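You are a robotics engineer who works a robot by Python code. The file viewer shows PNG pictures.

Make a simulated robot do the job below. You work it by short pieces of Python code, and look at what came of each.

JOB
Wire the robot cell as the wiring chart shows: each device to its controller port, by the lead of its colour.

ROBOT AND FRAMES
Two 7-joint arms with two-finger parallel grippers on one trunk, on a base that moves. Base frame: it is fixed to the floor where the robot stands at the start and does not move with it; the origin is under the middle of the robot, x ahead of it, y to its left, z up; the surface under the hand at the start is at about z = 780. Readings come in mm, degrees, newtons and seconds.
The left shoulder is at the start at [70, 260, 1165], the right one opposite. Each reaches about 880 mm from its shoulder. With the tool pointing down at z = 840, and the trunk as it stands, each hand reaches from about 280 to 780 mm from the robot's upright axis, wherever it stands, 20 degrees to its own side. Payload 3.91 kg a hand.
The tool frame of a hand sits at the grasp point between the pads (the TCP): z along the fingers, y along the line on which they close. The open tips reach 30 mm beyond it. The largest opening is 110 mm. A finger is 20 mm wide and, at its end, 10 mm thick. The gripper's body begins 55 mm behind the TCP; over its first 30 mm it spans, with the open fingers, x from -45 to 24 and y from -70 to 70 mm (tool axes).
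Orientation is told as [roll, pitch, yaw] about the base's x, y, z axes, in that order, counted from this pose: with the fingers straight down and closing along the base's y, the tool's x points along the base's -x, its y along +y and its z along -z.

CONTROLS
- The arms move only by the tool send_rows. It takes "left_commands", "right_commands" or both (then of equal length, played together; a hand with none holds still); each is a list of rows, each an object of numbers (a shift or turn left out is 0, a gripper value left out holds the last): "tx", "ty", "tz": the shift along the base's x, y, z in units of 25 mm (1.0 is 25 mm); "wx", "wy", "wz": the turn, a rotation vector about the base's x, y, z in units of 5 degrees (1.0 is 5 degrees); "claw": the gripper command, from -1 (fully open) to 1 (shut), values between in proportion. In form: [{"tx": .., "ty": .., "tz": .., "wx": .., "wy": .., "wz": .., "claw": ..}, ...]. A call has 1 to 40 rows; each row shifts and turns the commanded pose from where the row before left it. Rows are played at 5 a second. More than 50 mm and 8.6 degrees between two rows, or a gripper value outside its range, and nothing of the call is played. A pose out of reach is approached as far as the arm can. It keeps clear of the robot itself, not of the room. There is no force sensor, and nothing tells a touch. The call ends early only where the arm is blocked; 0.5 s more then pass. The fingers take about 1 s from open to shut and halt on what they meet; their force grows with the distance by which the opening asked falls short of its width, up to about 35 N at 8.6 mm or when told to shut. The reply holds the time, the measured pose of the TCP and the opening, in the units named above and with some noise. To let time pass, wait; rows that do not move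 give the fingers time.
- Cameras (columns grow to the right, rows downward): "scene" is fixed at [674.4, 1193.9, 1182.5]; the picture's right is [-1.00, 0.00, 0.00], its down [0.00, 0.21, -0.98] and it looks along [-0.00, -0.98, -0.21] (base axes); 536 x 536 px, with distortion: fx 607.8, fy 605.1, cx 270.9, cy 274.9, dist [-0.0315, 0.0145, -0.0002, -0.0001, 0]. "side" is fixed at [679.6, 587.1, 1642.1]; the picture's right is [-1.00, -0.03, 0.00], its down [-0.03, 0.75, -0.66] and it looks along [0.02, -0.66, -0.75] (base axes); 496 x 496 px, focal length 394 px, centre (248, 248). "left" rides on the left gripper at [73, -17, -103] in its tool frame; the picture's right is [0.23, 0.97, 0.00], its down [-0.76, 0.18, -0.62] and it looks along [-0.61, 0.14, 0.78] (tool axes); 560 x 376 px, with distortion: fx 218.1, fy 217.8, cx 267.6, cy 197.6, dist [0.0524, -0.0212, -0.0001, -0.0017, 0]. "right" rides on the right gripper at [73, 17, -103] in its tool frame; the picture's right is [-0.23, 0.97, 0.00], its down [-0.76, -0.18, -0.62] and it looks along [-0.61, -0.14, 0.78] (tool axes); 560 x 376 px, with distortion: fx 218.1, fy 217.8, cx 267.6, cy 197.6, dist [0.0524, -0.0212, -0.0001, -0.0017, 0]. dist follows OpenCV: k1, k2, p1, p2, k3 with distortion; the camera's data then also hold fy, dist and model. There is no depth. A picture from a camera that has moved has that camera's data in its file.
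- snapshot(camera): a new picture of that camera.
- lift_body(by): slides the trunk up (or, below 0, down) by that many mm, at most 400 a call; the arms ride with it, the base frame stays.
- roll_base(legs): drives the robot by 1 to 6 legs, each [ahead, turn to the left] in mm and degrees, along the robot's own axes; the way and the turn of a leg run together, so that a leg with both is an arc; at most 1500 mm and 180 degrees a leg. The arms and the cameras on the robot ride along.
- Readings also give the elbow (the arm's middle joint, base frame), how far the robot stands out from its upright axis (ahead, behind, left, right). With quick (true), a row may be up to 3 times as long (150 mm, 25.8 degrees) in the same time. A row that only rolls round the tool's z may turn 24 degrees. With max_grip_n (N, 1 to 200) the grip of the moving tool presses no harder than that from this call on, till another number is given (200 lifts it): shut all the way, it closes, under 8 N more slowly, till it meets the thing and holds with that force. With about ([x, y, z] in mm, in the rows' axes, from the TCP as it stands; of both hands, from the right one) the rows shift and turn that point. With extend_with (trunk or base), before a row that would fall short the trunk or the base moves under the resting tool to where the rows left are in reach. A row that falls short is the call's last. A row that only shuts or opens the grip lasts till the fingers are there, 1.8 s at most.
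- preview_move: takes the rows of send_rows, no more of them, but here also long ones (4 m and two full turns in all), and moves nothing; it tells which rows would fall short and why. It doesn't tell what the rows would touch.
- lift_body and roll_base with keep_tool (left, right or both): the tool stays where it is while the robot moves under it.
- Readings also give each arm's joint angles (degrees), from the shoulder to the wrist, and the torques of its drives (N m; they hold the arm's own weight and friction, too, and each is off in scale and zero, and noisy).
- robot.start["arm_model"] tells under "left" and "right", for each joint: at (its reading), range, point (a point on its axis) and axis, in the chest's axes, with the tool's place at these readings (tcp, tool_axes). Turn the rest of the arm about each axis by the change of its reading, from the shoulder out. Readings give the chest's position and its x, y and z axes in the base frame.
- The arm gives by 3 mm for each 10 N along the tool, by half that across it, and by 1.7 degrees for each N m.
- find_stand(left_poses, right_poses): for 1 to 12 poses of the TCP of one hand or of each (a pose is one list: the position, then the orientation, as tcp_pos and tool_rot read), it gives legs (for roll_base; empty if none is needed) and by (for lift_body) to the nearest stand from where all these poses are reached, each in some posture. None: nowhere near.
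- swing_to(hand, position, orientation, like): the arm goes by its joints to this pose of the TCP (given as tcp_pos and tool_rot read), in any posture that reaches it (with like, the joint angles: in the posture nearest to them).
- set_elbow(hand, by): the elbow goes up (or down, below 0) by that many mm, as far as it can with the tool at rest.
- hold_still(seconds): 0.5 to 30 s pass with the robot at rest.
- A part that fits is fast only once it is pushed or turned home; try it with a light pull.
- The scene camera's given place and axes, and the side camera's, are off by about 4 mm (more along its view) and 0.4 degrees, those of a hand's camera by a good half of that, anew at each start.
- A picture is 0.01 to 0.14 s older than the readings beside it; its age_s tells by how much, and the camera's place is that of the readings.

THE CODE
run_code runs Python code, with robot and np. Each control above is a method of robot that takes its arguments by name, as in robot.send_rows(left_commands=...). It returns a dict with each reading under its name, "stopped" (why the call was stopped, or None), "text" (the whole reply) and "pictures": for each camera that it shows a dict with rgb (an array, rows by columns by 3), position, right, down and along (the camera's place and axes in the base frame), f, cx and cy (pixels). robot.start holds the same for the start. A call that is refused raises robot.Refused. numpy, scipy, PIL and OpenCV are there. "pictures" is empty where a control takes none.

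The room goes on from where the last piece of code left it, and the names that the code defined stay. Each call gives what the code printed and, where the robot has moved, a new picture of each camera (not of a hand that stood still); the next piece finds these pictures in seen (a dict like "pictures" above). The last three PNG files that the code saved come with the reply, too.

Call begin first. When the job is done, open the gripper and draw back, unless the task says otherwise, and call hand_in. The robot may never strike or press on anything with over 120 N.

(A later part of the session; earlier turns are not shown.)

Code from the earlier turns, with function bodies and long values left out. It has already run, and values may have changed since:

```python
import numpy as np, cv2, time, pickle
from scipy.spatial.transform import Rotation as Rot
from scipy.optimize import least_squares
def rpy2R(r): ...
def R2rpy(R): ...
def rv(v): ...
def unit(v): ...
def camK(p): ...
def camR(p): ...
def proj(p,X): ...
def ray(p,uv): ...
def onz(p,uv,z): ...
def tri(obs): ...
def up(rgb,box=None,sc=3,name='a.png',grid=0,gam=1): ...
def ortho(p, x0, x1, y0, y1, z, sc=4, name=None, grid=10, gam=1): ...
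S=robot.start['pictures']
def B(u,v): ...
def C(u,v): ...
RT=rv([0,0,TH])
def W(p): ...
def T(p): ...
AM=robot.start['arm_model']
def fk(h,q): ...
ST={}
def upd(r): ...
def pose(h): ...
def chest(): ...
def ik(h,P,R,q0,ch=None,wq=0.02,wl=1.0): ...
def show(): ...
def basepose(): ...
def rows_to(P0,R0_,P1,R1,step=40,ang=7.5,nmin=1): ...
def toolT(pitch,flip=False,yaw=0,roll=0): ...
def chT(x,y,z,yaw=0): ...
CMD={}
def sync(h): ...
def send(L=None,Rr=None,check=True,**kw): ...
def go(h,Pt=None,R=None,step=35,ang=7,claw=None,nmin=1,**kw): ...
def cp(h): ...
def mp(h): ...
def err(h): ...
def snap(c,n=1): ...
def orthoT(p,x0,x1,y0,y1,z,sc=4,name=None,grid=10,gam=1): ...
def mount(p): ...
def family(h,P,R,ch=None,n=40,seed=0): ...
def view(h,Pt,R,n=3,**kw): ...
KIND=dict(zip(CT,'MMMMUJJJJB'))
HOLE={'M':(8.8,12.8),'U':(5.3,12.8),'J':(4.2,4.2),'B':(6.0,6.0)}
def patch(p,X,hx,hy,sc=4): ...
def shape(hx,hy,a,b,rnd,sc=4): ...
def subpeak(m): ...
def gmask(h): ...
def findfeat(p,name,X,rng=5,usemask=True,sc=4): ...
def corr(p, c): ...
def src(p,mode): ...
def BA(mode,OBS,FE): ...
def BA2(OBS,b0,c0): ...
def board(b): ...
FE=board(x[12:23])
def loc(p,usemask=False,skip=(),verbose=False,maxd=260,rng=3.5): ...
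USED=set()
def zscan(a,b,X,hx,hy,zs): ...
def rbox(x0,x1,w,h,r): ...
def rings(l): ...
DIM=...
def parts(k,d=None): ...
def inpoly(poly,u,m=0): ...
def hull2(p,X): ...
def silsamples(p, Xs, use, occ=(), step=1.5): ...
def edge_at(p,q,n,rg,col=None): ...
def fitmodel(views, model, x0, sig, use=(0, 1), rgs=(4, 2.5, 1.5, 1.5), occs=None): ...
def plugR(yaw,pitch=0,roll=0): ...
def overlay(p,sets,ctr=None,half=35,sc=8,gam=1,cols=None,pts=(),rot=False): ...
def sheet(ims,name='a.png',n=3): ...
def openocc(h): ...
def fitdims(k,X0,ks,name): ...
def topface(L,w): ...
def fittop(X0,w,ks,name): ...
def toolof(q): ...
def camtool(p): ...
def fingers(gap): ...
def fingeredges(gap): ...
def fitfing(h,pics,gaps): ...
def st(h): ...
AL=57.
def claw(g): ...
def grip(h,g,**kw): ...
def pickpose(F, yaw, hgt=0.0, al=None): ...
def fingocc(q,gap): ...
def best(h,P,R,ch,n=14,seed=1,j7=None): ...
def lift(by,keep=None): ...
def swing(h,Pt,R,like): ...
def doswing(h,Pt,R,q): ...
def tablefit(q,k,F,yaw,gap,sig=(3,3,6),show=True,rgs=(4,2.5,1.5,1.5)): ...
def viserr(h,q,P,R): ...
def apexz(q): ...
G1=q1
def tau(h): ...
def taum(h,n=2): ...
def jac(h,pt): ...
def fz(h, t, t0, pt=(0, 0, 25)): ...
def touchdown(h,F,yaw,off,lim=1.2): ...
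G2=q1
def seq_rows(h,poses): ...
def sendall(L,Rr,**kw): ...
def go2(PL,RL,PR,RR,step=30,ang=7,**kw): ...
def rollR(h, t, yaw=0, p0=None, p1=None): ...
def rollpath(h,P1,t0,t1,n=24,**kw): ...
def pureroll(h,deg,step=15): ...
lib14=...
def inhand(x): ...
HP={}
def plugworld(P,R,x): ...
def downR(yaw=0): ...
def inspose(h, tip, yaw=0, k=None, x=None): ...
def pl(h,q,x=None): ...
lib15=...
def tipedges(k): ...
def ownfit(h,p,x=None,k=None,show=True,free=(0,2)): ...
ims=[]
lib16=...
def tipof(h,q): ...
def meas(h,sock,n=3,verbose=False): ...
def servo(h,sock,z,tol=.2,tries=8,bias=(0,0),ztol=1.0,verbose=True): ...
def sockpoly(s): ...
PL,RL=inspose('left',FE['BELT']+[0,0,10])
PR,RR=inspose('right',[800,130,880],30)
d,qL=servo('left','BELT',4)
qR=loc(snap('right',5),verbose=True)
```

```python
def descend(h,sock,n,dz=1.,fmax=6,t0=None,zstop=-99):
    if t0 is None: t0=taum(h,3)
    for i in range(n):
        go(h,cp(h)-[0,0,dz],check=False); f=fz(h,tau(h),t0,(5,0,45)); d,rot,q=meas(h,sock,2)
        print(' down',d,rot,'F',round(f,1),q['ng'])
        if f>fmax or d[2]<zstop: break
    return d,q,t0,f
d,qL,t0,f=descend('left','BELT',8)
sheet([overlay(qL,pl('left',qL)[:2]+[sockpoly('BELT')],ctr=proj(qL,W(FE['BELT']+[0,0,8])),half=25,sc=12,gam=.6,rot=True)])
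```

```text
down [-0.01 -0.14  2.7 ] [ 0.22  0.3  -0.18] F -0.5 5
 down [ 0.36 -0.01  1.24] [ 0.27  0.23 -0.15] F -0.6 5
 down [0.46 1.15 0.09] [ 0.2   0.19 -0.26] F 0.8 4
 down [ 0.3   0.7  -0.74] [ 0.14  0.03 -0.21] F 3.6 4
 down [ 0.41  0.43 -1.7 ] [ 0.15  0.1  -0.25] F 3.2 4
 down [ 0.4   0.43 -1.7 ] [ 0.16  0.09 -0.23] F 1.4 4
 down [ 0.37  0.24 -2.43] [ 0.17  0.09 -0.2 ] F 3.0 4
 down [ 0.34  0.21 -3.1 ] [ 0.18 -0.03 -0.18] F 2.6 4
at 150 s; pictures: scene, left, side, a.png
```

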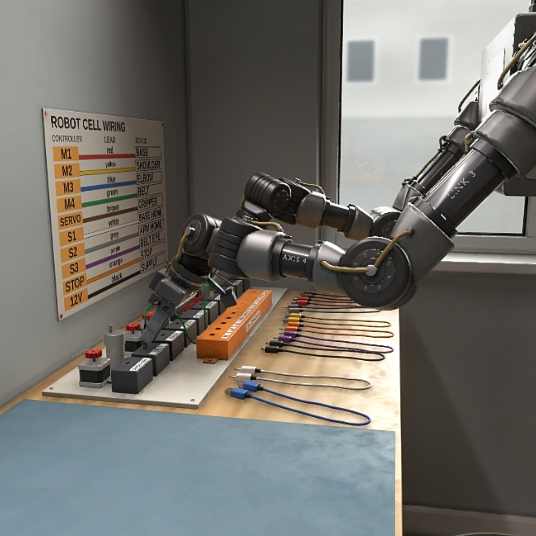

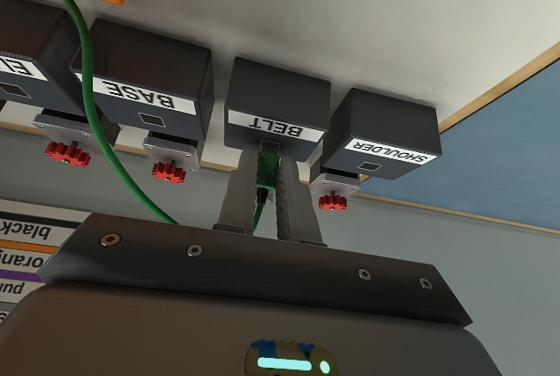

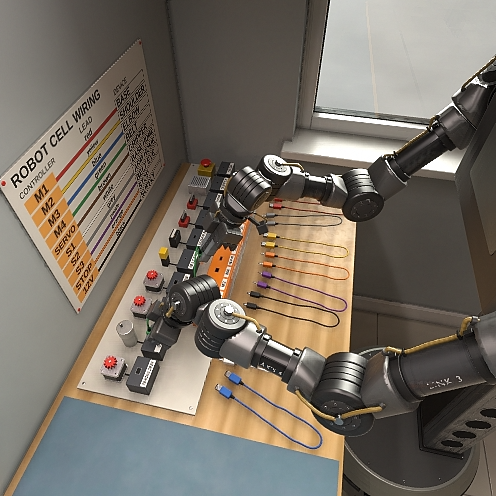

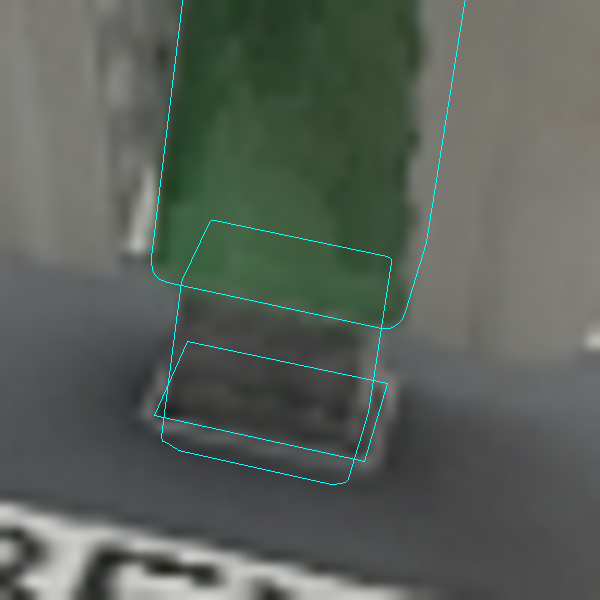

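```python
d,qL,t0,f=descend('left','BELT',16,fmax=18,t0=t0,zstop=-12.5)
x,r,im=ownfit('left',qL); print(x,r)
sheet([overlay(qL,pl('left',qL)[:1]+[sockpoly('BELT')],ctr=proj(qL,W(FE['BELT']+[0,0,8])),half=25,sc=12,gam=.6,rot=True)])
```

```text
down [ 0.35  0.21 -3.34] [ 0.18 -0.07 -0.18] F 3.6 4
 down [ 0.36  0.22 -5.22] [ 0.17  0.04 -0.21] F 3.3 4
 down [ 0.34  0.21 -5.64] [ 0.16  0.01 -0.18] F 2.8 4
 down [ 0.34  0.24 -5.68] [ 0.15 -0.1  -0.21] F 6.3 4
 down [ 0.35  0.15 -6.11] [ 0.21 -0.24 -0.11] F 7.3 4
 down [ 0.39  0.15 -6.62] [ 0.22 -0.36 -0.12] F 8.6 4
 down [ 0.37  0.14 -6.66] [ 0.23 -0.41 -0.12] F 8.1 4
 down [ 0.36  0.12 -7.16] [ 0.19 -0.51 -0.15] F 10.7 4
 down [ 0.35  0.12 -7.52] [ 0.2  -0.42 -0.18] F 9.7 4
 down [ 0.34  0.11 -7.84] [ 0.19 -0.53 -0.16] F 9.6 4
 down [ 0.34  0.08 -8.23] [ 0.19 -0.56 -0.16] F 9.9 4
 down [  0.38  -0.08 -11.31] [ 0.2  -0.35 -0.2 ] F 8.1 4
 down [  0.38  -0.04 -11.42] [ 0.17 -0.38 -0.23] F 7.9 4
 down [  0.43  -0.04 -12.22] [ 0.14 -0.46 -0.19] F 8.3 4
 down [  0.45  -0.04 -12.24] [ 0.13 -0.52 -0.15] F 8.8 4
 down [  0.47  -0.07 -12.27] [ 0.08 -0.64 -0.08] F 8.7 4
[13.97  3.   -2.06  0.    0.    0.  ] [ 0.16 -0.12 -0.51  0.79]
at 156 s; pictures: scene, left, side, a.png
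```

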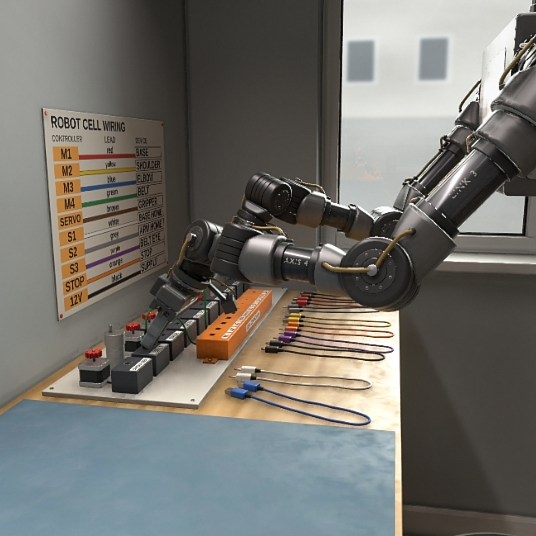

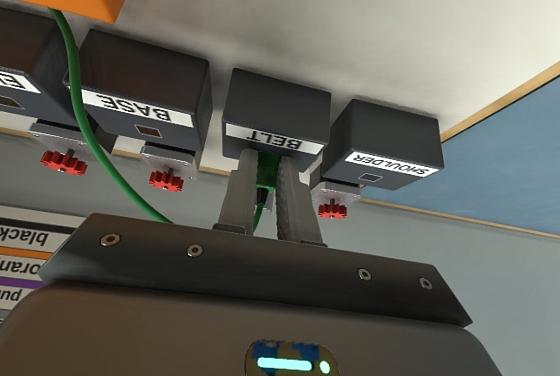

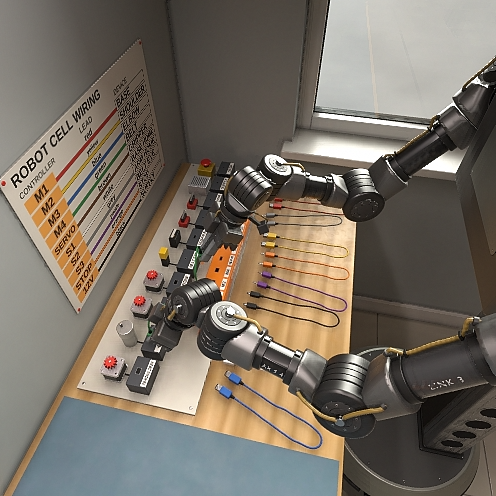

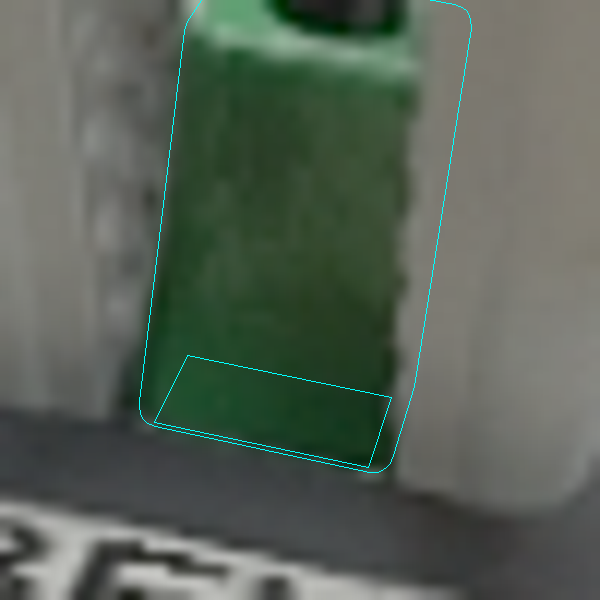

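```python
for dz in(4,3,1.5,1,1):
    go('left',cp('left')+[0,0,dz],check=False); f=fz('left',tau('left'),t0,(5,0,45)); d,rot,q=meas('left','BELT',2)
    print(dz,d,rot,round(f,1),'vis-cmd',T(toolof(q)[0])-cp('left'),tau('left')-t0)
```

```text
4 [  0.38  -0.06 -12.28] [-0.12 -0.56 -0.17] 7.7 vis-cmd [-0.94 -1.7   5.19] [-5.38  0.69 -1.64 -3.73 -0.43 -0.71  0.12]
3 [  0.34  -0.06 -12.29] [-0.05 -0.12 -0.19] 4.7 vis-cmd [-0.61 -1.75  2.35] [-1.54  0.83 -0.39 -1.99 -0.21 -0.52 -0.08]
1.5 [  0.36  -0.1  -12.28] [ 0.02 -0.03 -0.1 ] 1.8 vis-cmd [-0.52 -1.88  0.89] [ 0.63  0.43  0.23  0.69 -0.01 -0.34 -0.03]
1 [  0.33  -0.03 -12.24] [-0.03  0.06 -0.22] -2.9 vis-cmd [-0.48 -1.73 -0.03] [3.06 0.13 0.54 0.76 0.37 0.15 0.02]
1 [  0.31  -0.04 -12.24] [-0.01  0.3  -0.2 ] -5.7 vis-cmd [-0.3  -1.77 -0.94] [5.16 0.02 1.15 2.58 0.65 0.31 0.02]
at 159 s; pictures: scene, side
```

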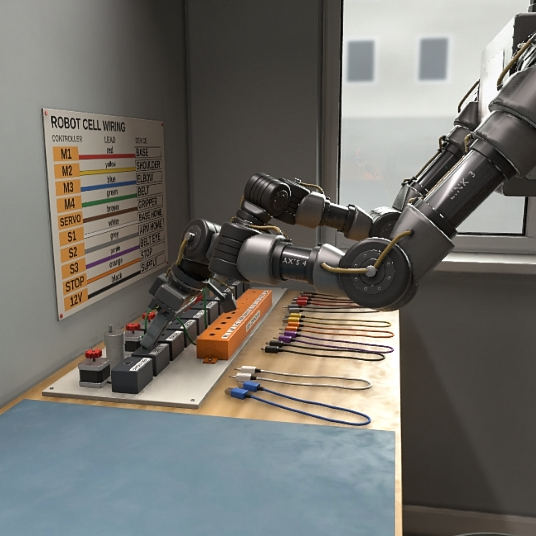

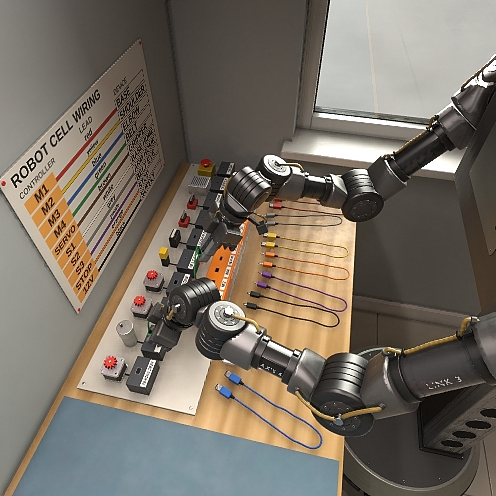

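```python
go('left',cp('left')+[0,-.7,-1.7],check=False); grip('left',23); USED.add('BELT')
zt=T(CMD['left'][1][:,2]); go('left',cp('left')-zt*25,step=8); go('left',cp('left')+[-50,30,30],step=15); st('left')
HP['right']['x']=np.array([16.3,3.35,-.07,0,0,0])
PR,RR=inspose('right',FE['M4']+[0,0,40]); go('right',PR,RR,step=20)
PR,RR=inspose('right',FE['M4']+[0,0,12]); go('right',PR,RR,step=15); st('right')
d,qR=servo('right','M4',3.5,tol=.3)
x,r,im=ownfit('right',qR); print(x,r)
sheet([overlay(qR,pl('right',qR)[:2]+[sockpoly('M4')],ctr=proj(qR,W(FE['M4']+[0,0,8])),half=25,sc=12,gam=.7,rot=True)])
```

```text
left cmd [776.29 354.02 913.85] q [ 26.   4.  -4.  93. -34. -84.  37.] elb [398. 415. 961.] gap 23.0 ch 1289
right cmd [747.76 103.16 888.72] q [ 34.   2. -42.  86. -20. -84.  62.] elb [ 442. -121.  987.] gap 14.8 ch 1289
 servo [-1.7  -1.35 14.03] [-0.21 -0.02  0.28] 15
 servo [-0.54  0.29  2.78] [-0.2   0.01  0.3 ] 14
 servo [0.   0.   2.64] [-0.18  0.04  0.3 ] 14
[16.45  3.35  0.18  0.    0.    0.  ] [-0.11  0.26  0.6  -0.55]
at 166 s; pictures: scene, right, left, side, a.png
```

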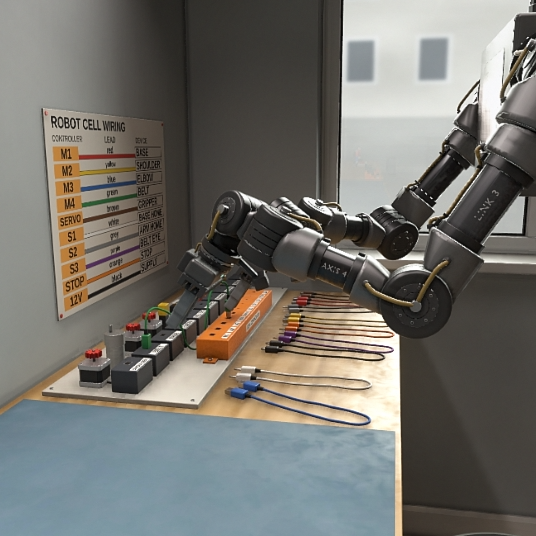

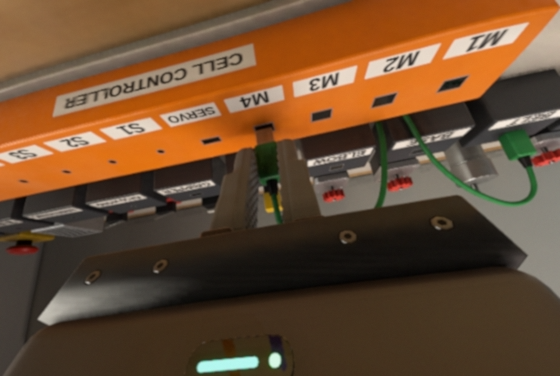

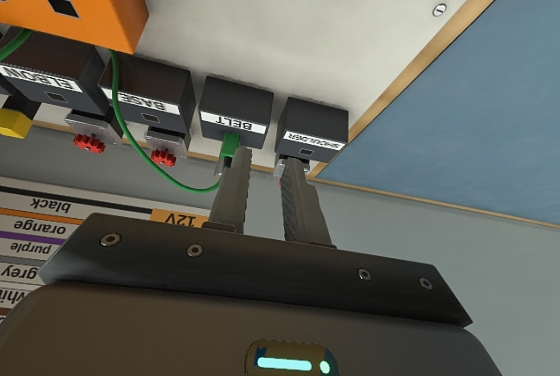

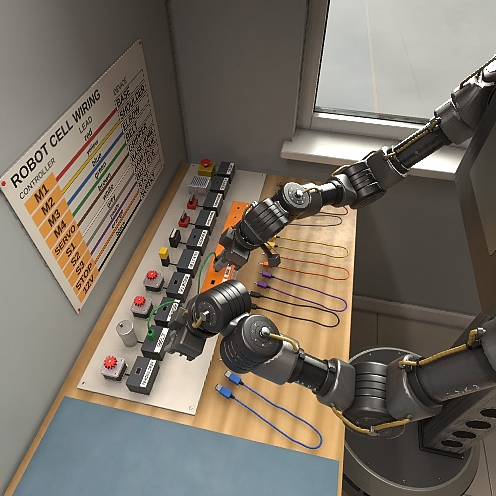

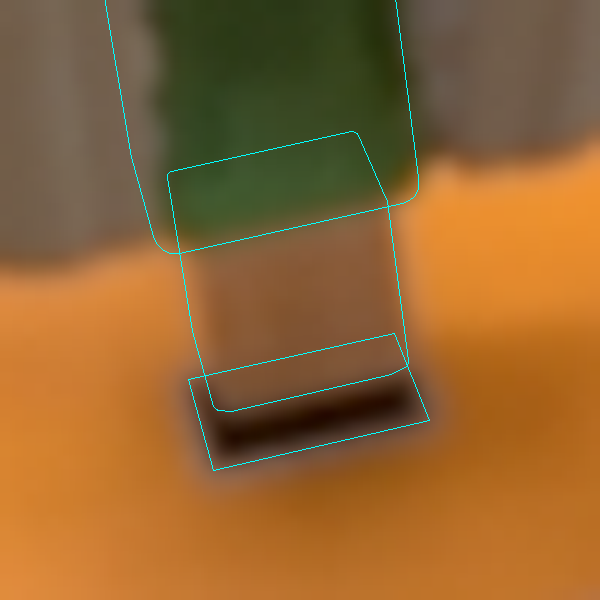

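```python
lib17 = r'''
def vc(h,q): return T(toolof(q)[0])-cp(h)
def enter(h,sock,depth=2.8,lagmax=3.0):
    d,rot,q=meas(h,sock); o=vc(h,q); HP[h]['o']=o; HP[h]['t0']=tau(h); log=[]
    for i in range(14):
        go(h,cp(h)-[0,0,1.],check=False); d,rot,q=meas(h,sock,2); lag=vc(h,q)[2]-o[2]
        log.append('(%.1f %.1f %.1f|%.1f)'%(*d,lag))
        if q['ng']<3: print('few features'); break
        if d[2]<-depth or lag>lagmax: break
    print(' enter',*log); return d[2]<-depth,d,q
def push(h,sock,lagmax=11.,slack=.6):
    tl=DIM[HP[h]['k']]['tl']; o=HP[h]['o']; log=[]; zs=[]; ok=False
    for i in range(26):
        go(h,cp(h)-[0,0,1.5],check=False); d,rot,q=meas(h,sock,2); lag=vc(h,q)[2]-o[2]; zs.append(d[2])
        log.append('(%.1f %.1f %.1f|%.1f)'%(*d,lag))
        if q['ng']<3: print('few features'); break
        if d[2]<-(tl-slack-1) and len(zs)>1 and zs[-2]-zs[-1]<.15 and lag>7: ok=True; break
        if lag>lagmax: break
    print(' push',*log); return ok,d,q,lag
def pulltest(h,sock,pull=1.6):
    o=HP[h]['o']; d0,rot,q=meas(h,sock,2); e=vc(h,q)-o
    go(h,cp(h)+[0,0,e[2]],step=3,check=False); d1,rot,q=meas(h,sock,2); e=vc(h,q)-o
    go(h,cp(h)+[e[0]*.7,e[1]*.7,e[2]+pull],check=False); d2,rot,q=meas(h,sock,2); f=fz(h,tau(h),HP[h]['t0'],(5,0,45))
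    print(' pull: depth %.2f %.2f %.2f  force %.1f'%(-d0[2],-d1[2],-d2[2],f),d2)
    go(h,cp(h)-[0,0,pull+.5],check=False); return d2[2]-d0[2]<.4,q
def release(h,sock,back=(-45,0,35)):
    grip(h,DIM[HP[h]['k']]['w']+8); USED.add(sock)
    zt=T(CMD[h][1][:,2]); go(h,cp(h)-zt*25,step=8); go(h,cp(h)+back,step=15)
def sockview(h,sock,q,n=2): return overlay(q,pl(h,q)[:n]+[sockpoly(sock)],ctr=proj(q,W(FE[sock]+[0,0,9])),half=25,sc=10,gam=.7,rot=True)
'''
open('lib17.py','w').write(lib17); exec(lib17)
ok,d,q=enter('right','M4'); ims=[sockview('right','M4',q)]
if ok:
    ok,d,q,lag=push('right','M4'); ims.append(sockview('right','M4',q,1))
    if ok: ok,q=pulltest('right','M4')
print(ok); sheet(ims)
```

```text
enter (0.1 0.1 2.7|1.1) (0.3 0.3 1.1|0.5) (0.6 0.3 -0.1|0.2) (-0.3 1.0 -0.3|1.1) (-0.0 0.8 -1.2|1.2) (-0.0 0.7 -1.4|1.9) (-0.0 0.5 -2.5|1.8) (-0.0 0.5 -3.1|2.2)
 push (-0.0 0.5 -4.9|1.9) (-0.0 0.5 -5.4|2.9) (-0.0 0.5 -5.9|3.8) (-0.0 0.5 -6.6|4.6) (-0.0 0.5 -7.1|5.6) (0.0 0.5 -7.4|6.8) (0.0 0.6 -8.1|7.6) (0.0 0.4 -11.7|5.6) (0.0 0.4 -12.2|6.6) (0.0 0.5 -12.2|7.9)
 pull: depth 12.18 12.20 12.16  force -4.9 [ -0.05   0.46 -12.16]
True
at 176 s; pictures: scene, right, side, a.png
```

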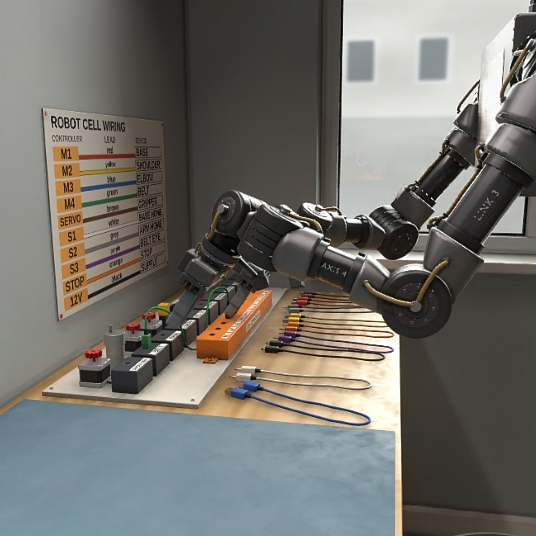

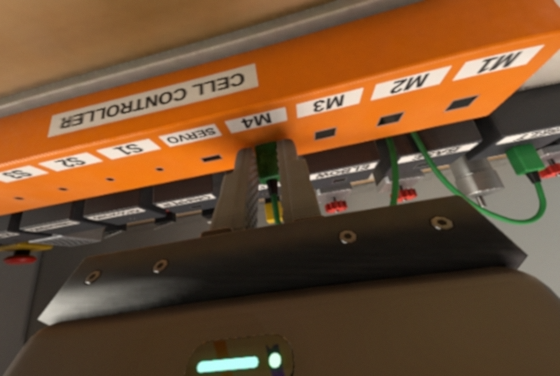

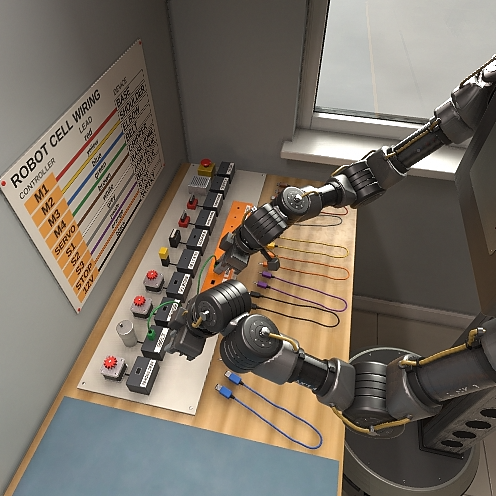

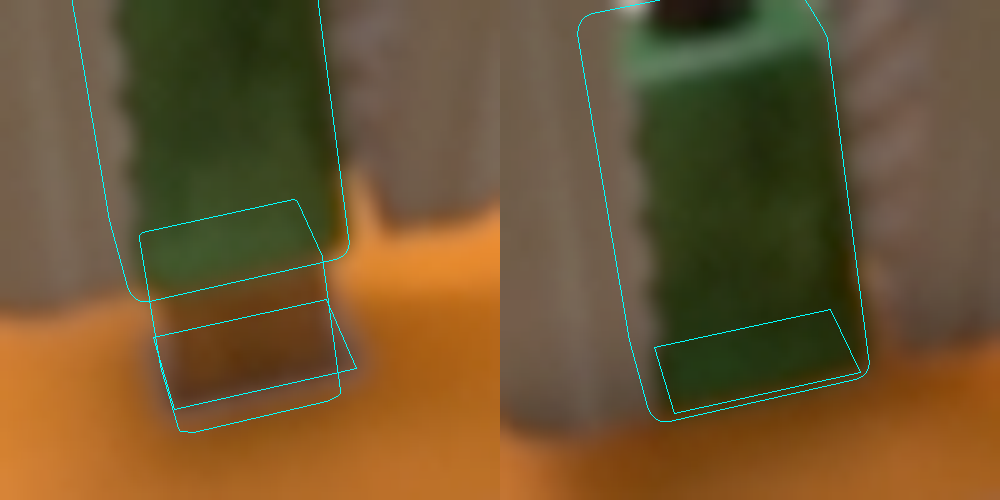

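```python
release('right','M4'); st('right')
go2([720,380,960],toolT(33),[700,60,960],toolT(33)); st('left'); st('right')
sd_=snap('side',3); up(sd_['rgb'],(90,220,290,420),5,'a.png')
sc=snap('scene',3); up(sc['rgb'],(70,260,290,410),5,'b.png')
```

```text
right cmd [691.33 104.48 919.49] q [ 28.   2. -42. 100. -19. -96.  61.] elb [ 409. -122.  967.] gap 22.8 ch 1289
left cmd [720. 380. 960.] q [ 22.  -9.  15. 110. -39. -98.  22.] elb [376. 346. 953.] gap 23.0 ch 1289
right cmd [700.  60. 960.] q [  25.   -1.  -28.  107.  -23. -101.   51.] elb [ 399. -110.  958.] gap 22.8 ch 1289
at 180 s; pictures: scene, right, left, side, a.png, b.png
```

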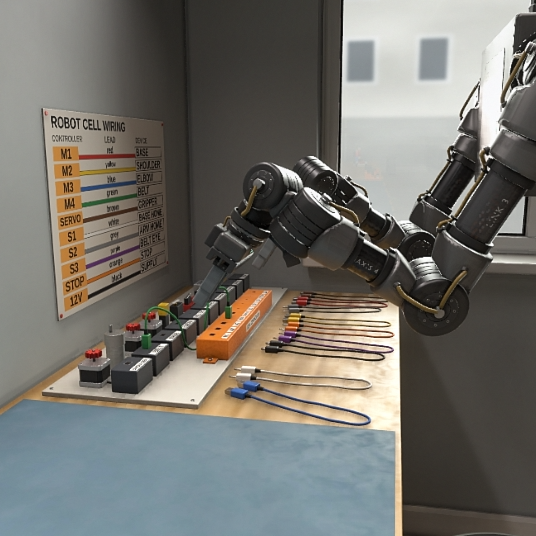

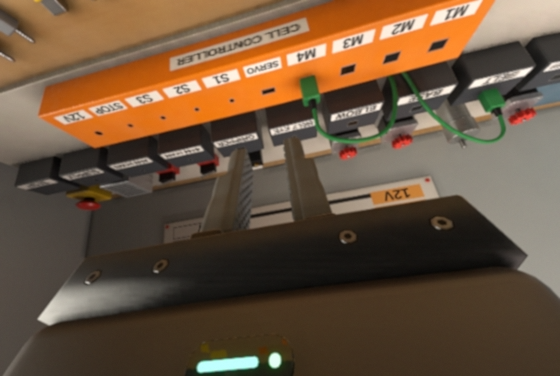

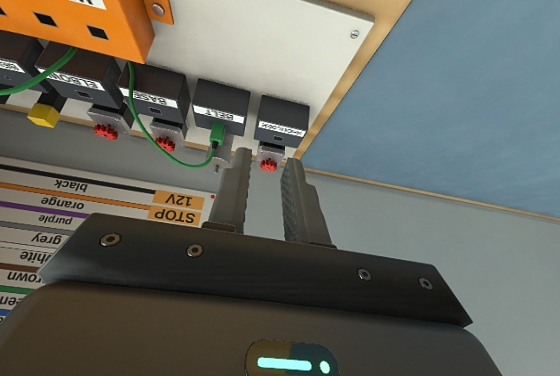

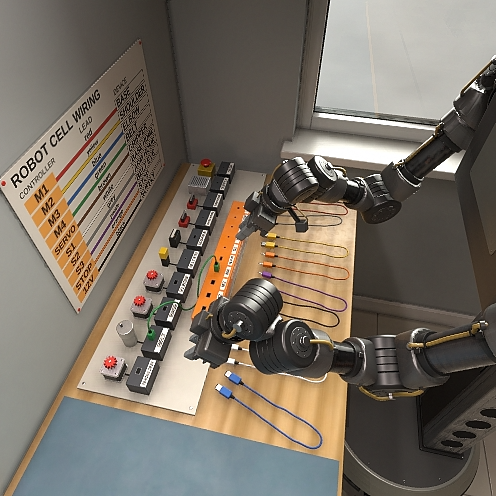

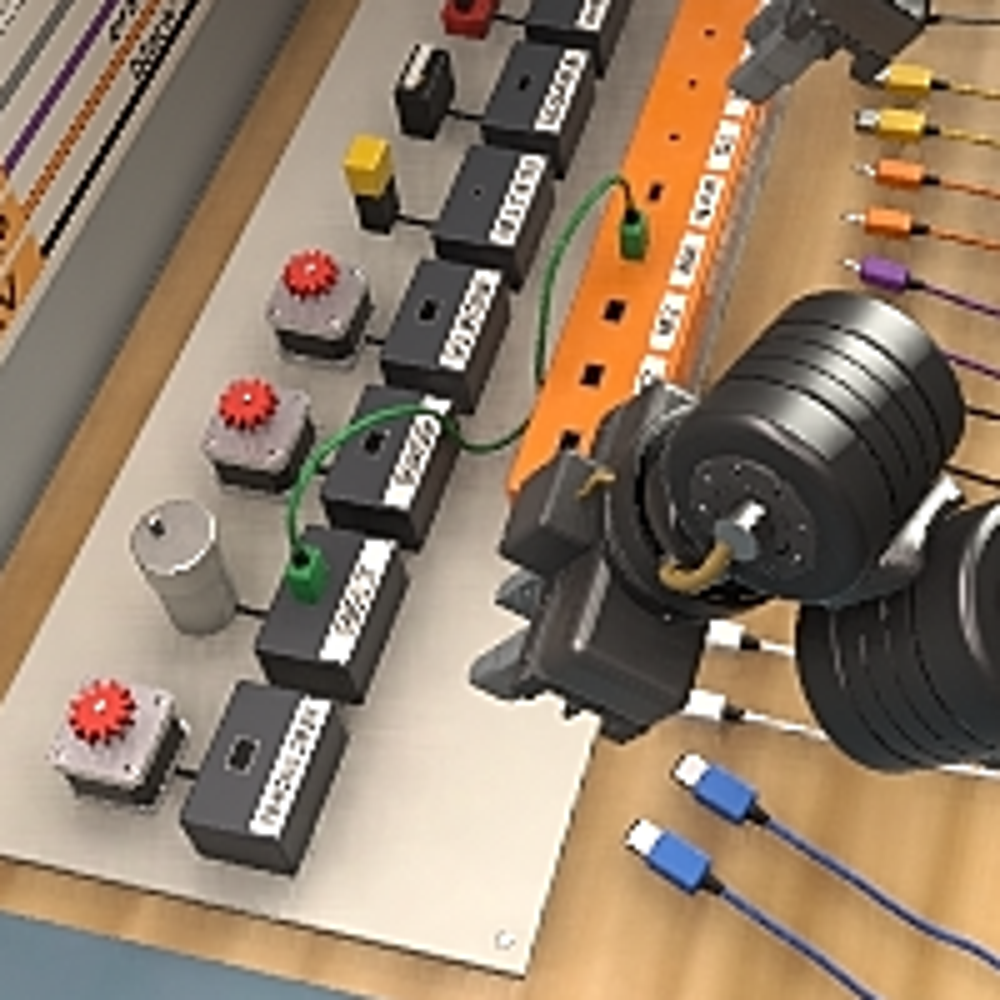

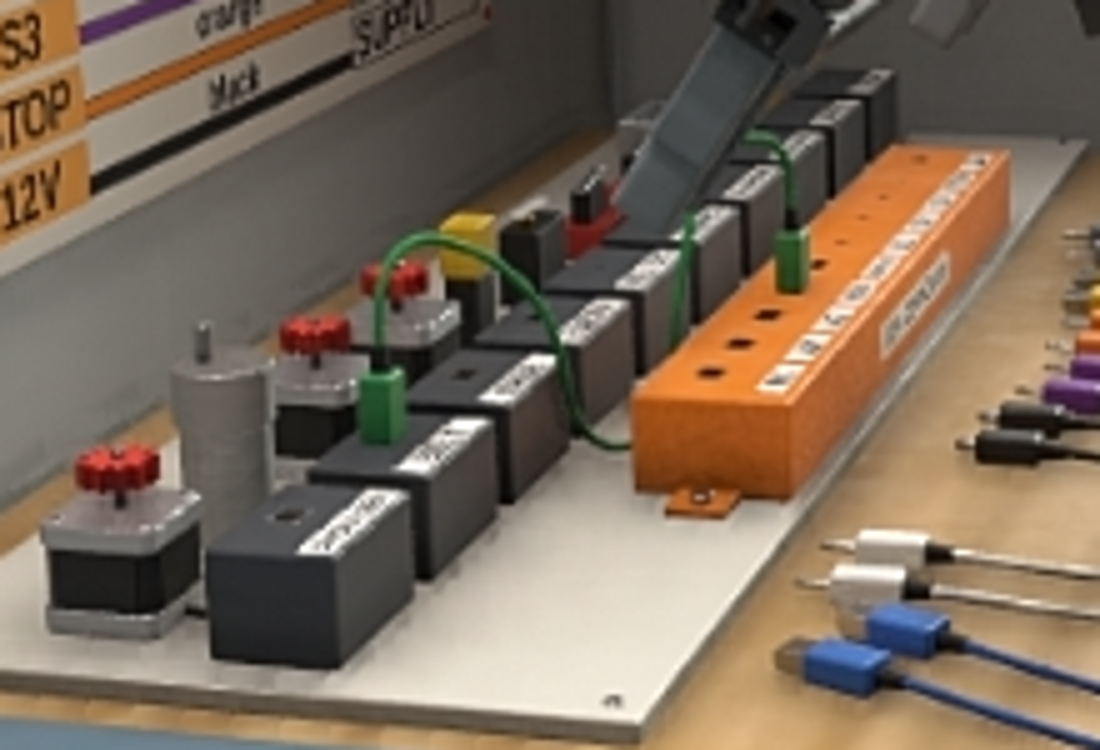

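```python
lib18 = r'''
def armpts(h,q,ch=None):
    c,C=ch or chest(); p,r,pts,_=fk(h,q)
    L=[pts[3],(pts[3]+pts[4])/2,pts[4],pts[5],pts[6]]+[p+r@np.array(a,float) for a in([0,0,30],[73,0,-103],[-10,55,-80],[-10,-55,-80])]
    return T(np.array(L)@C.T+c)
RAD=np.array([75,50,58,58,45,15,25,40,40.])
def swingto(h,Pt,R,like,zmin=885,do=True,wq=.02):
    o='right' if h=='left' else 'left'
    q,e,pts=ik(h,W(Pt),R,like,wq=wq); q0=np.array(ST[h+'_joint angles']); O=armpts(o,ST[o+'_joint angles'])
    path=np.array([armpts(h,q0+(q-q0)*t) for t in np.linspace(0,1,25)])
    low=(path[...,2]-RAD)[path[...,0]+RAD>412].min()
    gap=(np.linalg.norm(path[:,:,None]-O[None,None],axis=3)-RAD[:,None]-RAD[None]).min()
    wall=(path[...,1]-RAD).min(); far=(path[...,0]+RAD).max()
    print('swing',h,q.round(),'ikerr %.1f low %.0f gap %.0f ymin %.0f xmax %.0f'%(e,low,gap,wall,far))
    ok=e<1 and low>zmin and gap>10 and wall>-435 and far<990
    if do:
        if not ok: raise RuntimeError('swing not clear')
        doswing(h,Pt,R,q)
    return ok
LIKEP=[35,20,-95,90,40,-65,-115]
'''
open('lib18.py','w').write(lib18); exec(lib18)
lift(40,'both')
P,R=pickpose([670,250],-7,130); swingto('left',P,R,LIKEP,do=False)
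P2,R2=pickpose([670,-30],-7,130); swingto('right',P2,R2,LIKEP,do=False)
sheet([np.array(orthoT(S['side'],400,730,-380,200,786,2.6,None,grid=20))])
```

```text
swing left [  36.   26.  -96.  114.   77.  -65. -166.] ikerr 0.1 low 902 gap -12 ymin 129 xmax 792
swing right [  74.   22. -136.  117.   20.  -94.  -63.] ikerr 0.1 low 902 gap 93 ymin -324 xmax 732
at 182 s; pictures: scene, side, a.png
```

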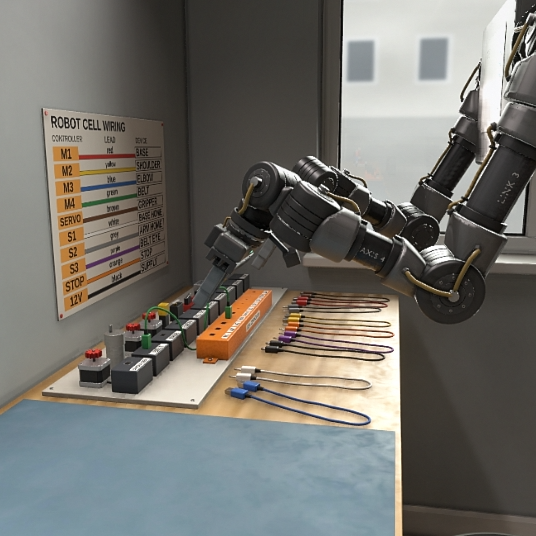

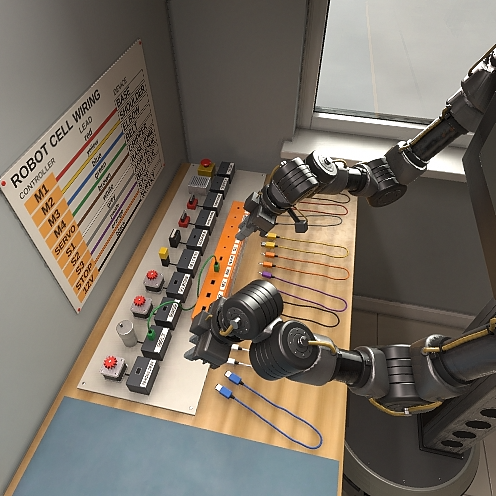

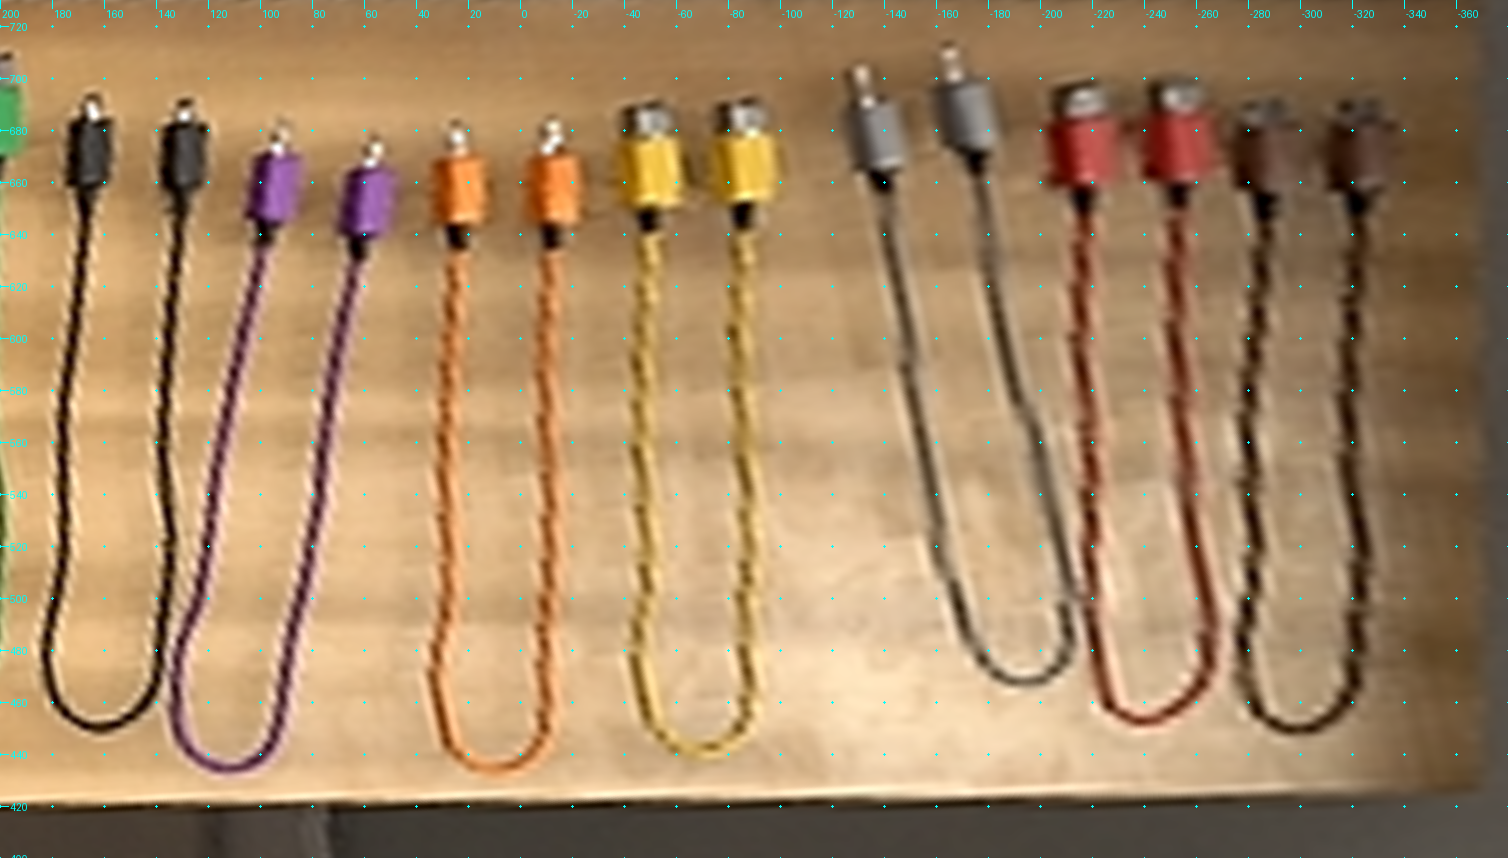

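```python
lib19 = r'''
QP=(np.array([38,15,-102,85,30,-65,-100.]),np.array([40,40,25,60,30,30,25.]))
QI=(np.array([45,15,-55,70,-30,-55,70.]),np.array([40,40,30,60,30,30,40.]))
def posture(h,Pt,R,Q=QP,ch=None,elbmin=None):
    c,C=ch or chest(); Pc=C.T@(W(Pt)-c); Rc=C.T@R; rg=np.array(AM[h]['range'])
    def f(q):
        p,r,pts,_=fk(h,q); ey=T(C@pts[3]+c)[1]
        return np.r_[10*(p-Pc),30*np.degrees(Rot.from_matrix(r@Rc.T).as_rotvec()),(q-Q[0])/Q[1],max(0,-8-q[1])/2,np.maximum(0,15-np.minimum(q-rg[:,0],rg[:,1]-q))/5,max(0,(elbmin or -345)-ey)/8]
    s=least_squares(f,Q[0],bounds=(rg[:,0]+1,rg[:,1]-1),max_nfev=300)
    return s.x,float(np.linalg.norm(s.fun[:6])/10),T(C@fk(h,s.x)[2][3]+c)
def hover(h,F,yaw,hg=110,do=True,zmin=870):
    P,R=pickpose(F,yaw,hg); q,e,el=posture(h,P,R); return swingto(h,P,R,q,do=do,zmin=zmin)
PL0={'black':([677,165,-4],[675,129,-4]),'purple':([665,93,-9],[659,57,-9]),'orange':([663,24,0],[664,-12,0]),'yellow':([671,-50,-2],[672,-86,-2]),'grey':([685,-133,14],[693.5,-168,14]),'red':([679,-216,2],[681,-252,2]),'brown':([674,-286,-2],[674,-322,-2]),'white':([695.5,320.7,0],[695.5,285,0]),'blue':([686,389,-19],[674,355,-19])}
'''
open('lib19.py','w').write(lib19); exec(lib19)
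hover('right',[670,-140],-5,110); hover('left',[665,160],-9,110)
```

```text
swing right [  41.   43. -106.  115.   73.  -63. -143.] ikerr 0.0 low 882 gap 129 ymin -439 xmax 735
Traceback (most recent call last):
  File "code49", line 17, in <module>
    hover('right',[670,-140],-5,110); hover('left',[665,160],-9,110)
    ~~~~~^^^^^^^^^^^^^^^^^^^^^^^^^^^
RuntimeError: swing not clear
at 182 s; pictures: none, as the robot has not moved
```

```python
lib20 = r'''
BOXES=[((655,-2000,0),(2000,-445,3000)),((-2000,-2000,0),(685,-385,878)),((-2000,-2000,0),(2000,-522,3000)),((-2000,-2000,0),(0,-445,3000)),((1015,-2000,0),(2000,2000,3000))]
def roomclear(pts):
    m=1e9
    for lo,hi in BOXES:
        d=np.linalg.norm(np.maximum(0,np.maximum(np.array(lo)-pts,pts-np.array(hi))),axis=-1)-RAD; m=min(m,d.min())
    return m
def swingto(h,Pt,R,like,zmin=885,do=True,wq=.02):
    o='right' if h=='left' else 'left'
    q,e,pts=ik(h,W(Pt),R,like,wq=wq,wl=0); q0=np.array(ST[h+'_joint angles']); O=armpts(o,ST[o+'_joint angles'])
    path=np.array([armpts(h,q0+(q-q0)*t) for t in np.linspace(0,1,25)])
    low=(path[...,2]-RAD)[path[...,0]+RAD>412].min()
    gap=(np.linalg.norm(path[:,:,None]-O[None,None],axis=3)-RAD[:,None]-RAD[None]).min(); room=roomclear(path)
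    ovb=path[...,0]+RAD>745; lowb=(path[...,2]-RAD)[ovb].min() if ovb.any() else 999
    print('swing',h,q.round(),'ikerr %.1f low %.0f overboard %.0f gap %.0f room %.0f'%(e,low,lowb,gap,room))
    ok=e<1 and low>zmin and lowb>905 and gap>10 and room>25
    if do:
        if not ok: raise RuntimeError('swing not clear')
        doswing(h,Pt,R,q)
    return ok
def st(h):
    A=armpts(h,ST[h+'_joint angles']); o='right' if h=='left' else 'left'; O=armpts(o,ST[o+'_joint angles'])
    print(h,'cmd',cp(h).round(),'q',np.round(ST[h+'_joint angles']),'elb',A[0].round(),'grip',ST[h+'_finger_gap'],'ch',round(ST['chest position'][2]),'room %.0f arms %.0f'%(roomclear(A),(np.linalg.norm(A[:,None]-O[None],axis=2)-RAD[:,None]-RAD[None]).min()))
'''
open('lib20.py','w').write(lib20); exec(lib20)
hover('right',[670,-110],-5,110); hover('left',[665,160],-9,110)
```

```text
swing right [  26.   37.  -84.  115.   73.  -61. -160.] ikerr 0.0 low 882 overboard 999 gap 130 room 98
right cmd [ 636. -107.  914.] q [  24.   36.  -81.  115.   72.  -60. -162.] elb [ 349. -326. 1037.] grip 22.8 ch 1330 room 95 arms 317
swing left [  70.    9. -135.  107.   27.  -85.  -78.] ikerr 0.0 low 882 overboard 921 gap 37 room 222
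left cmd [631. 165. 914.] q [  70.   10. -122.  108.  -24.  -86.  -40.] elb [ 556.  434. 1181.] grip 23.0 ch 1328 room 344 arms 89
at 191 s; pictures: scene, right, left, side
```

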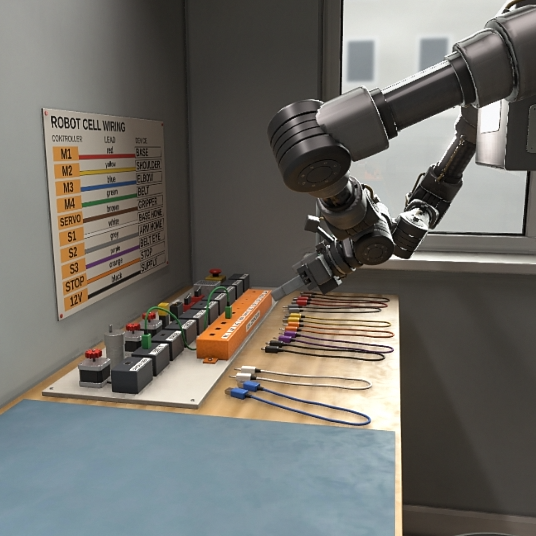

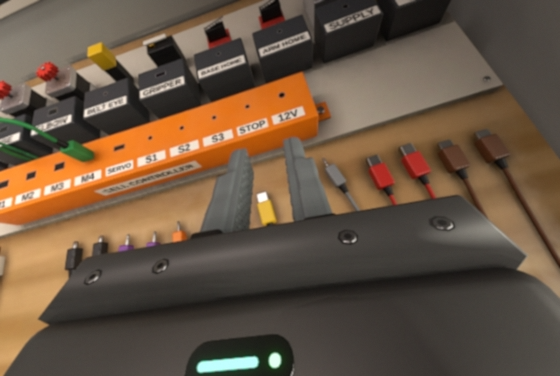

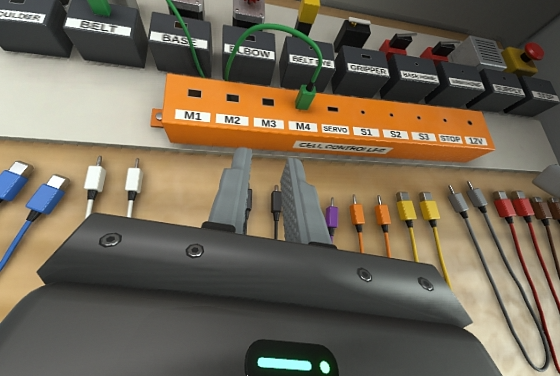

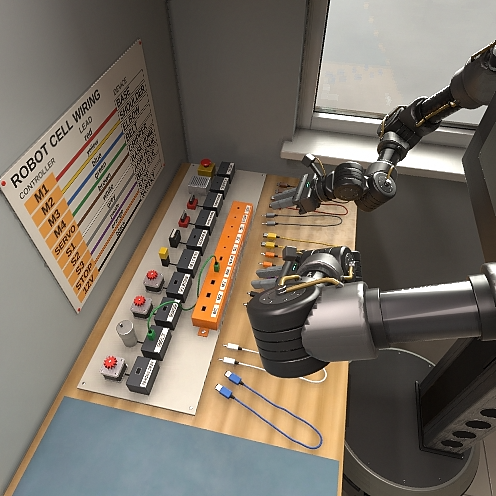

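```python
lib21 = r'''
PK={}
def axv(y): return (rv([0,0,y])@[1,0,0])[:2]
def approach(h,k,F,yaw,yg=None,gap=None,ylim=None,pre=True):
    F=np.array(F,float); w=DIM[k]['w']; off=np.zeros(3); ims=[]
    for hg in((90,45,20) if pre else (20,)):
        y=yaw if yg is None else yg
        if ylim: y=float(np.clip(yaw,*ylim))
        mis=np.radians(abs(y-yaw)); g=gap or min(34,w*np.cos(mis)+26*np.sin(mis)+9)
        Fg=F-13*axv(yaw)+13*axv(y); P,R=pickpose(Fg,y,hg); go(h,P+off,R,step=25,claw=claw(g if hg<40 else max(g,30)))
        if hg>50: continue
        upd(robot.hold_still(seconds=.6)); q=loc(snap(h,3)); ev=viserr(h,q,P,R)[0]
        x,e,im=tablefit(q,k,F,yaw,ST[h+'_finger_gap']); ims.append(im); print(' fit',hg,x,round(e,2),'ng',q['ng'],'viserr',ev)
        F=x[:2]; yaw=x[2]; off=off+[ev[0],ev[1],0]*np.array(1 if q['ng']>2 else .7)
    y=yaw if yg is None else yg
    if ylim: y=float(np.clip(yaw,*ylim))
    PK[h]=dict(k=k,Fg=F-13*axv(yaw)+13*axv(y),y=y,off=off,F=F,yaw=yaw); st(h); return ims
LAT={'left':-.4,'right':.35}; HG={'M':3.35,'U':3.35,'J':3.35,'B':3.35}
def grasp(h):
    a=PK[h]; P,R=pickpose(a['Fg'],a['y'],17); go(h,P+a['off'],R,step=10)
    hg,f=touchdown(h,a['Fg'],a['y'],a['off'],lim=1.8)
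    q0=loc(snap(h,2)); az=apexz(q0)
    if q0['ng']>2 and az[2]>782.45 and f<5:
        go(h,cp(h)-[0,0,az[2]-782+.4],check=False); q0=loc(snap(h,2)); az=apexz(q0); print(' lowered more')
    if az[2]>(783 if q0['ng']>2 else 784): print('finger high',az); return [np.array(up(q0['rgb'],(220,110,325,235),4,None))]
    grip(h,0); upd(robot.hold_still(seconds=.5)); q1=loc(snap(h,4)); print(' apex',az,apexz(q1),q1['ng'],'grip',ST[h+'_finger_gap'])
    go(h,cp(h)+[0,0,22],step=8); q2=loc(snap(h,4))
    HP[h]=dict(k=a['k'],x=np.array([15.5,HG[a['k']],LAT[h],0,0,0]),q1=q1,q2=q2)
    x,r,im=ownfit(h,q1); x2,r2,im2=ownfit(h,q2); print(' inhand',x[:3],r,x2[:3],r2); HP[h]['x'][0]=x[0]
    return [np.array(up(q0['rgb'],(220,110,325,235),4,None)),im,im2]
'''
open('lib21.py','w').write(lib21); exec(lib21)
sheet(approach('left','J',[665,93],-9))
```

```text
fit 45 [663.62  91.61  -9.37] 0.44 ng 12 viserr [ 1.31  0.55 -2.42]
 fit 20 [663.59  91.4   -9.46] 0.51 ng 9 viserr [-1.36 -1.22 -2.93]
left cmd [631.  98. 824.] q [  64.   -5. -133.   85.  -16.  -77.  -35.] elb [ 537.  334. 1145.] grip 20.9 ch 1328 room 342 arms 56
at 195 s; pictures: scene, left, side, a.png
```

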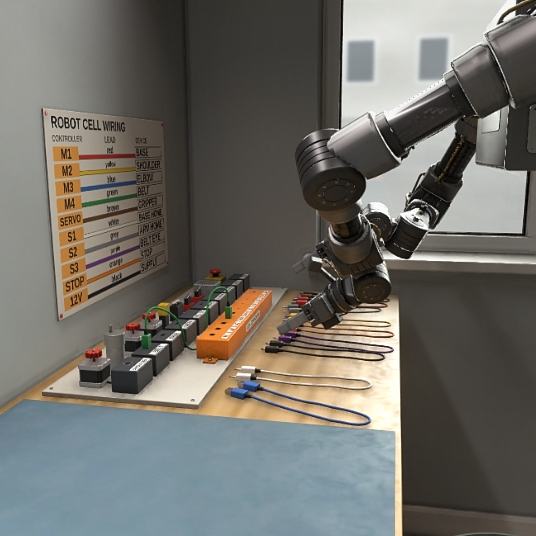

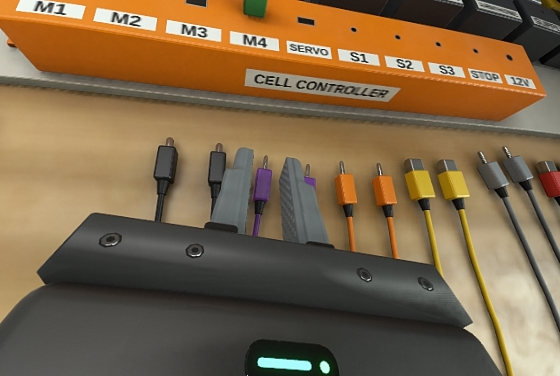

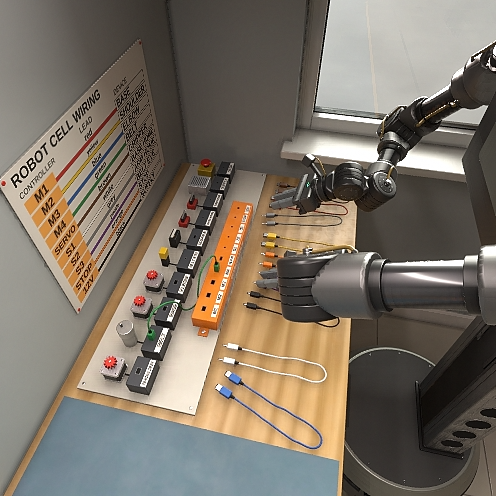

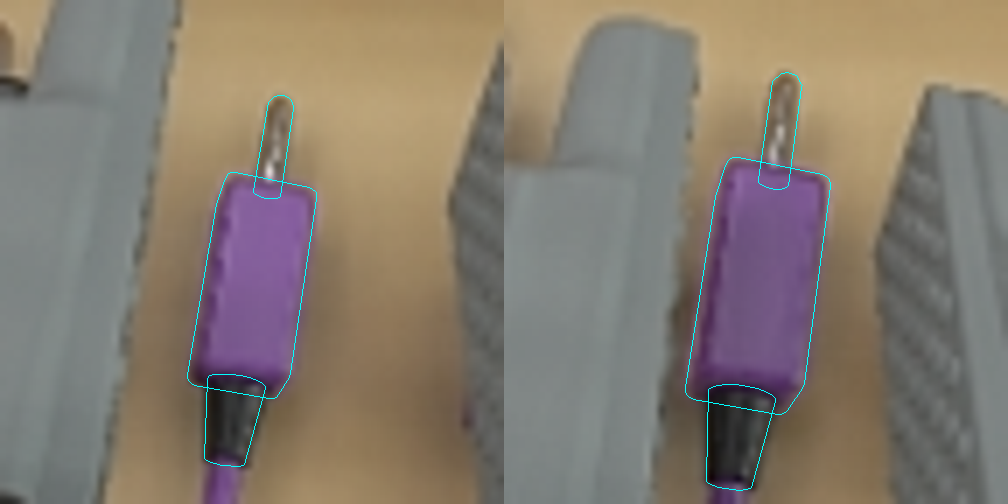

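```python
lib22 = r'''
def tipedges(k):
    d=DIM[k]; E=[]
    if k in'MU':
        w=d['tw']/2; t=d['th']/2; e=d['tl']-d.get('bev',.8)
        E+=[([4,w,t],[e-1,w,t]),([4,-w,t],[e-1,-w,t]),([e,-w+2,t],[e,w-2,t])]
    h=d['h']/2-.4; w=d['w']/2
    E+=[([-.3,-w+2,h],[-.3,w-2,h])]
    return [(np.array(a,float),np.array(b,float)) for a,b in E]
_ownfit=ownfit
def ownfit(h,p,x=None,k=None):
    k=k or HP[h]['k']; return _ownfit(h,p,x,k,free=(0,2) if k in'MU' else (0,))
'''
open('lib22.py','w').write(lib22); exec(lib22)
sheet(grasp('left'))
```

```text
touch [(2.4, 0.2), (1.8, 0.6), (1.2, 0.0), (0.6, -0.1), (-0.0, 0.8), (-0.6, 3.2)]
 apex [647.9   93.51 781.95] [647.22  92.66 782.2 ] 4 grip 10.6
 inhand [15.64  3.35 -0.4 ] [-0.01] [15.6   3.35 -0.4 ] [0.]
at 202 s; pictures: scene, left, side, a.png
```

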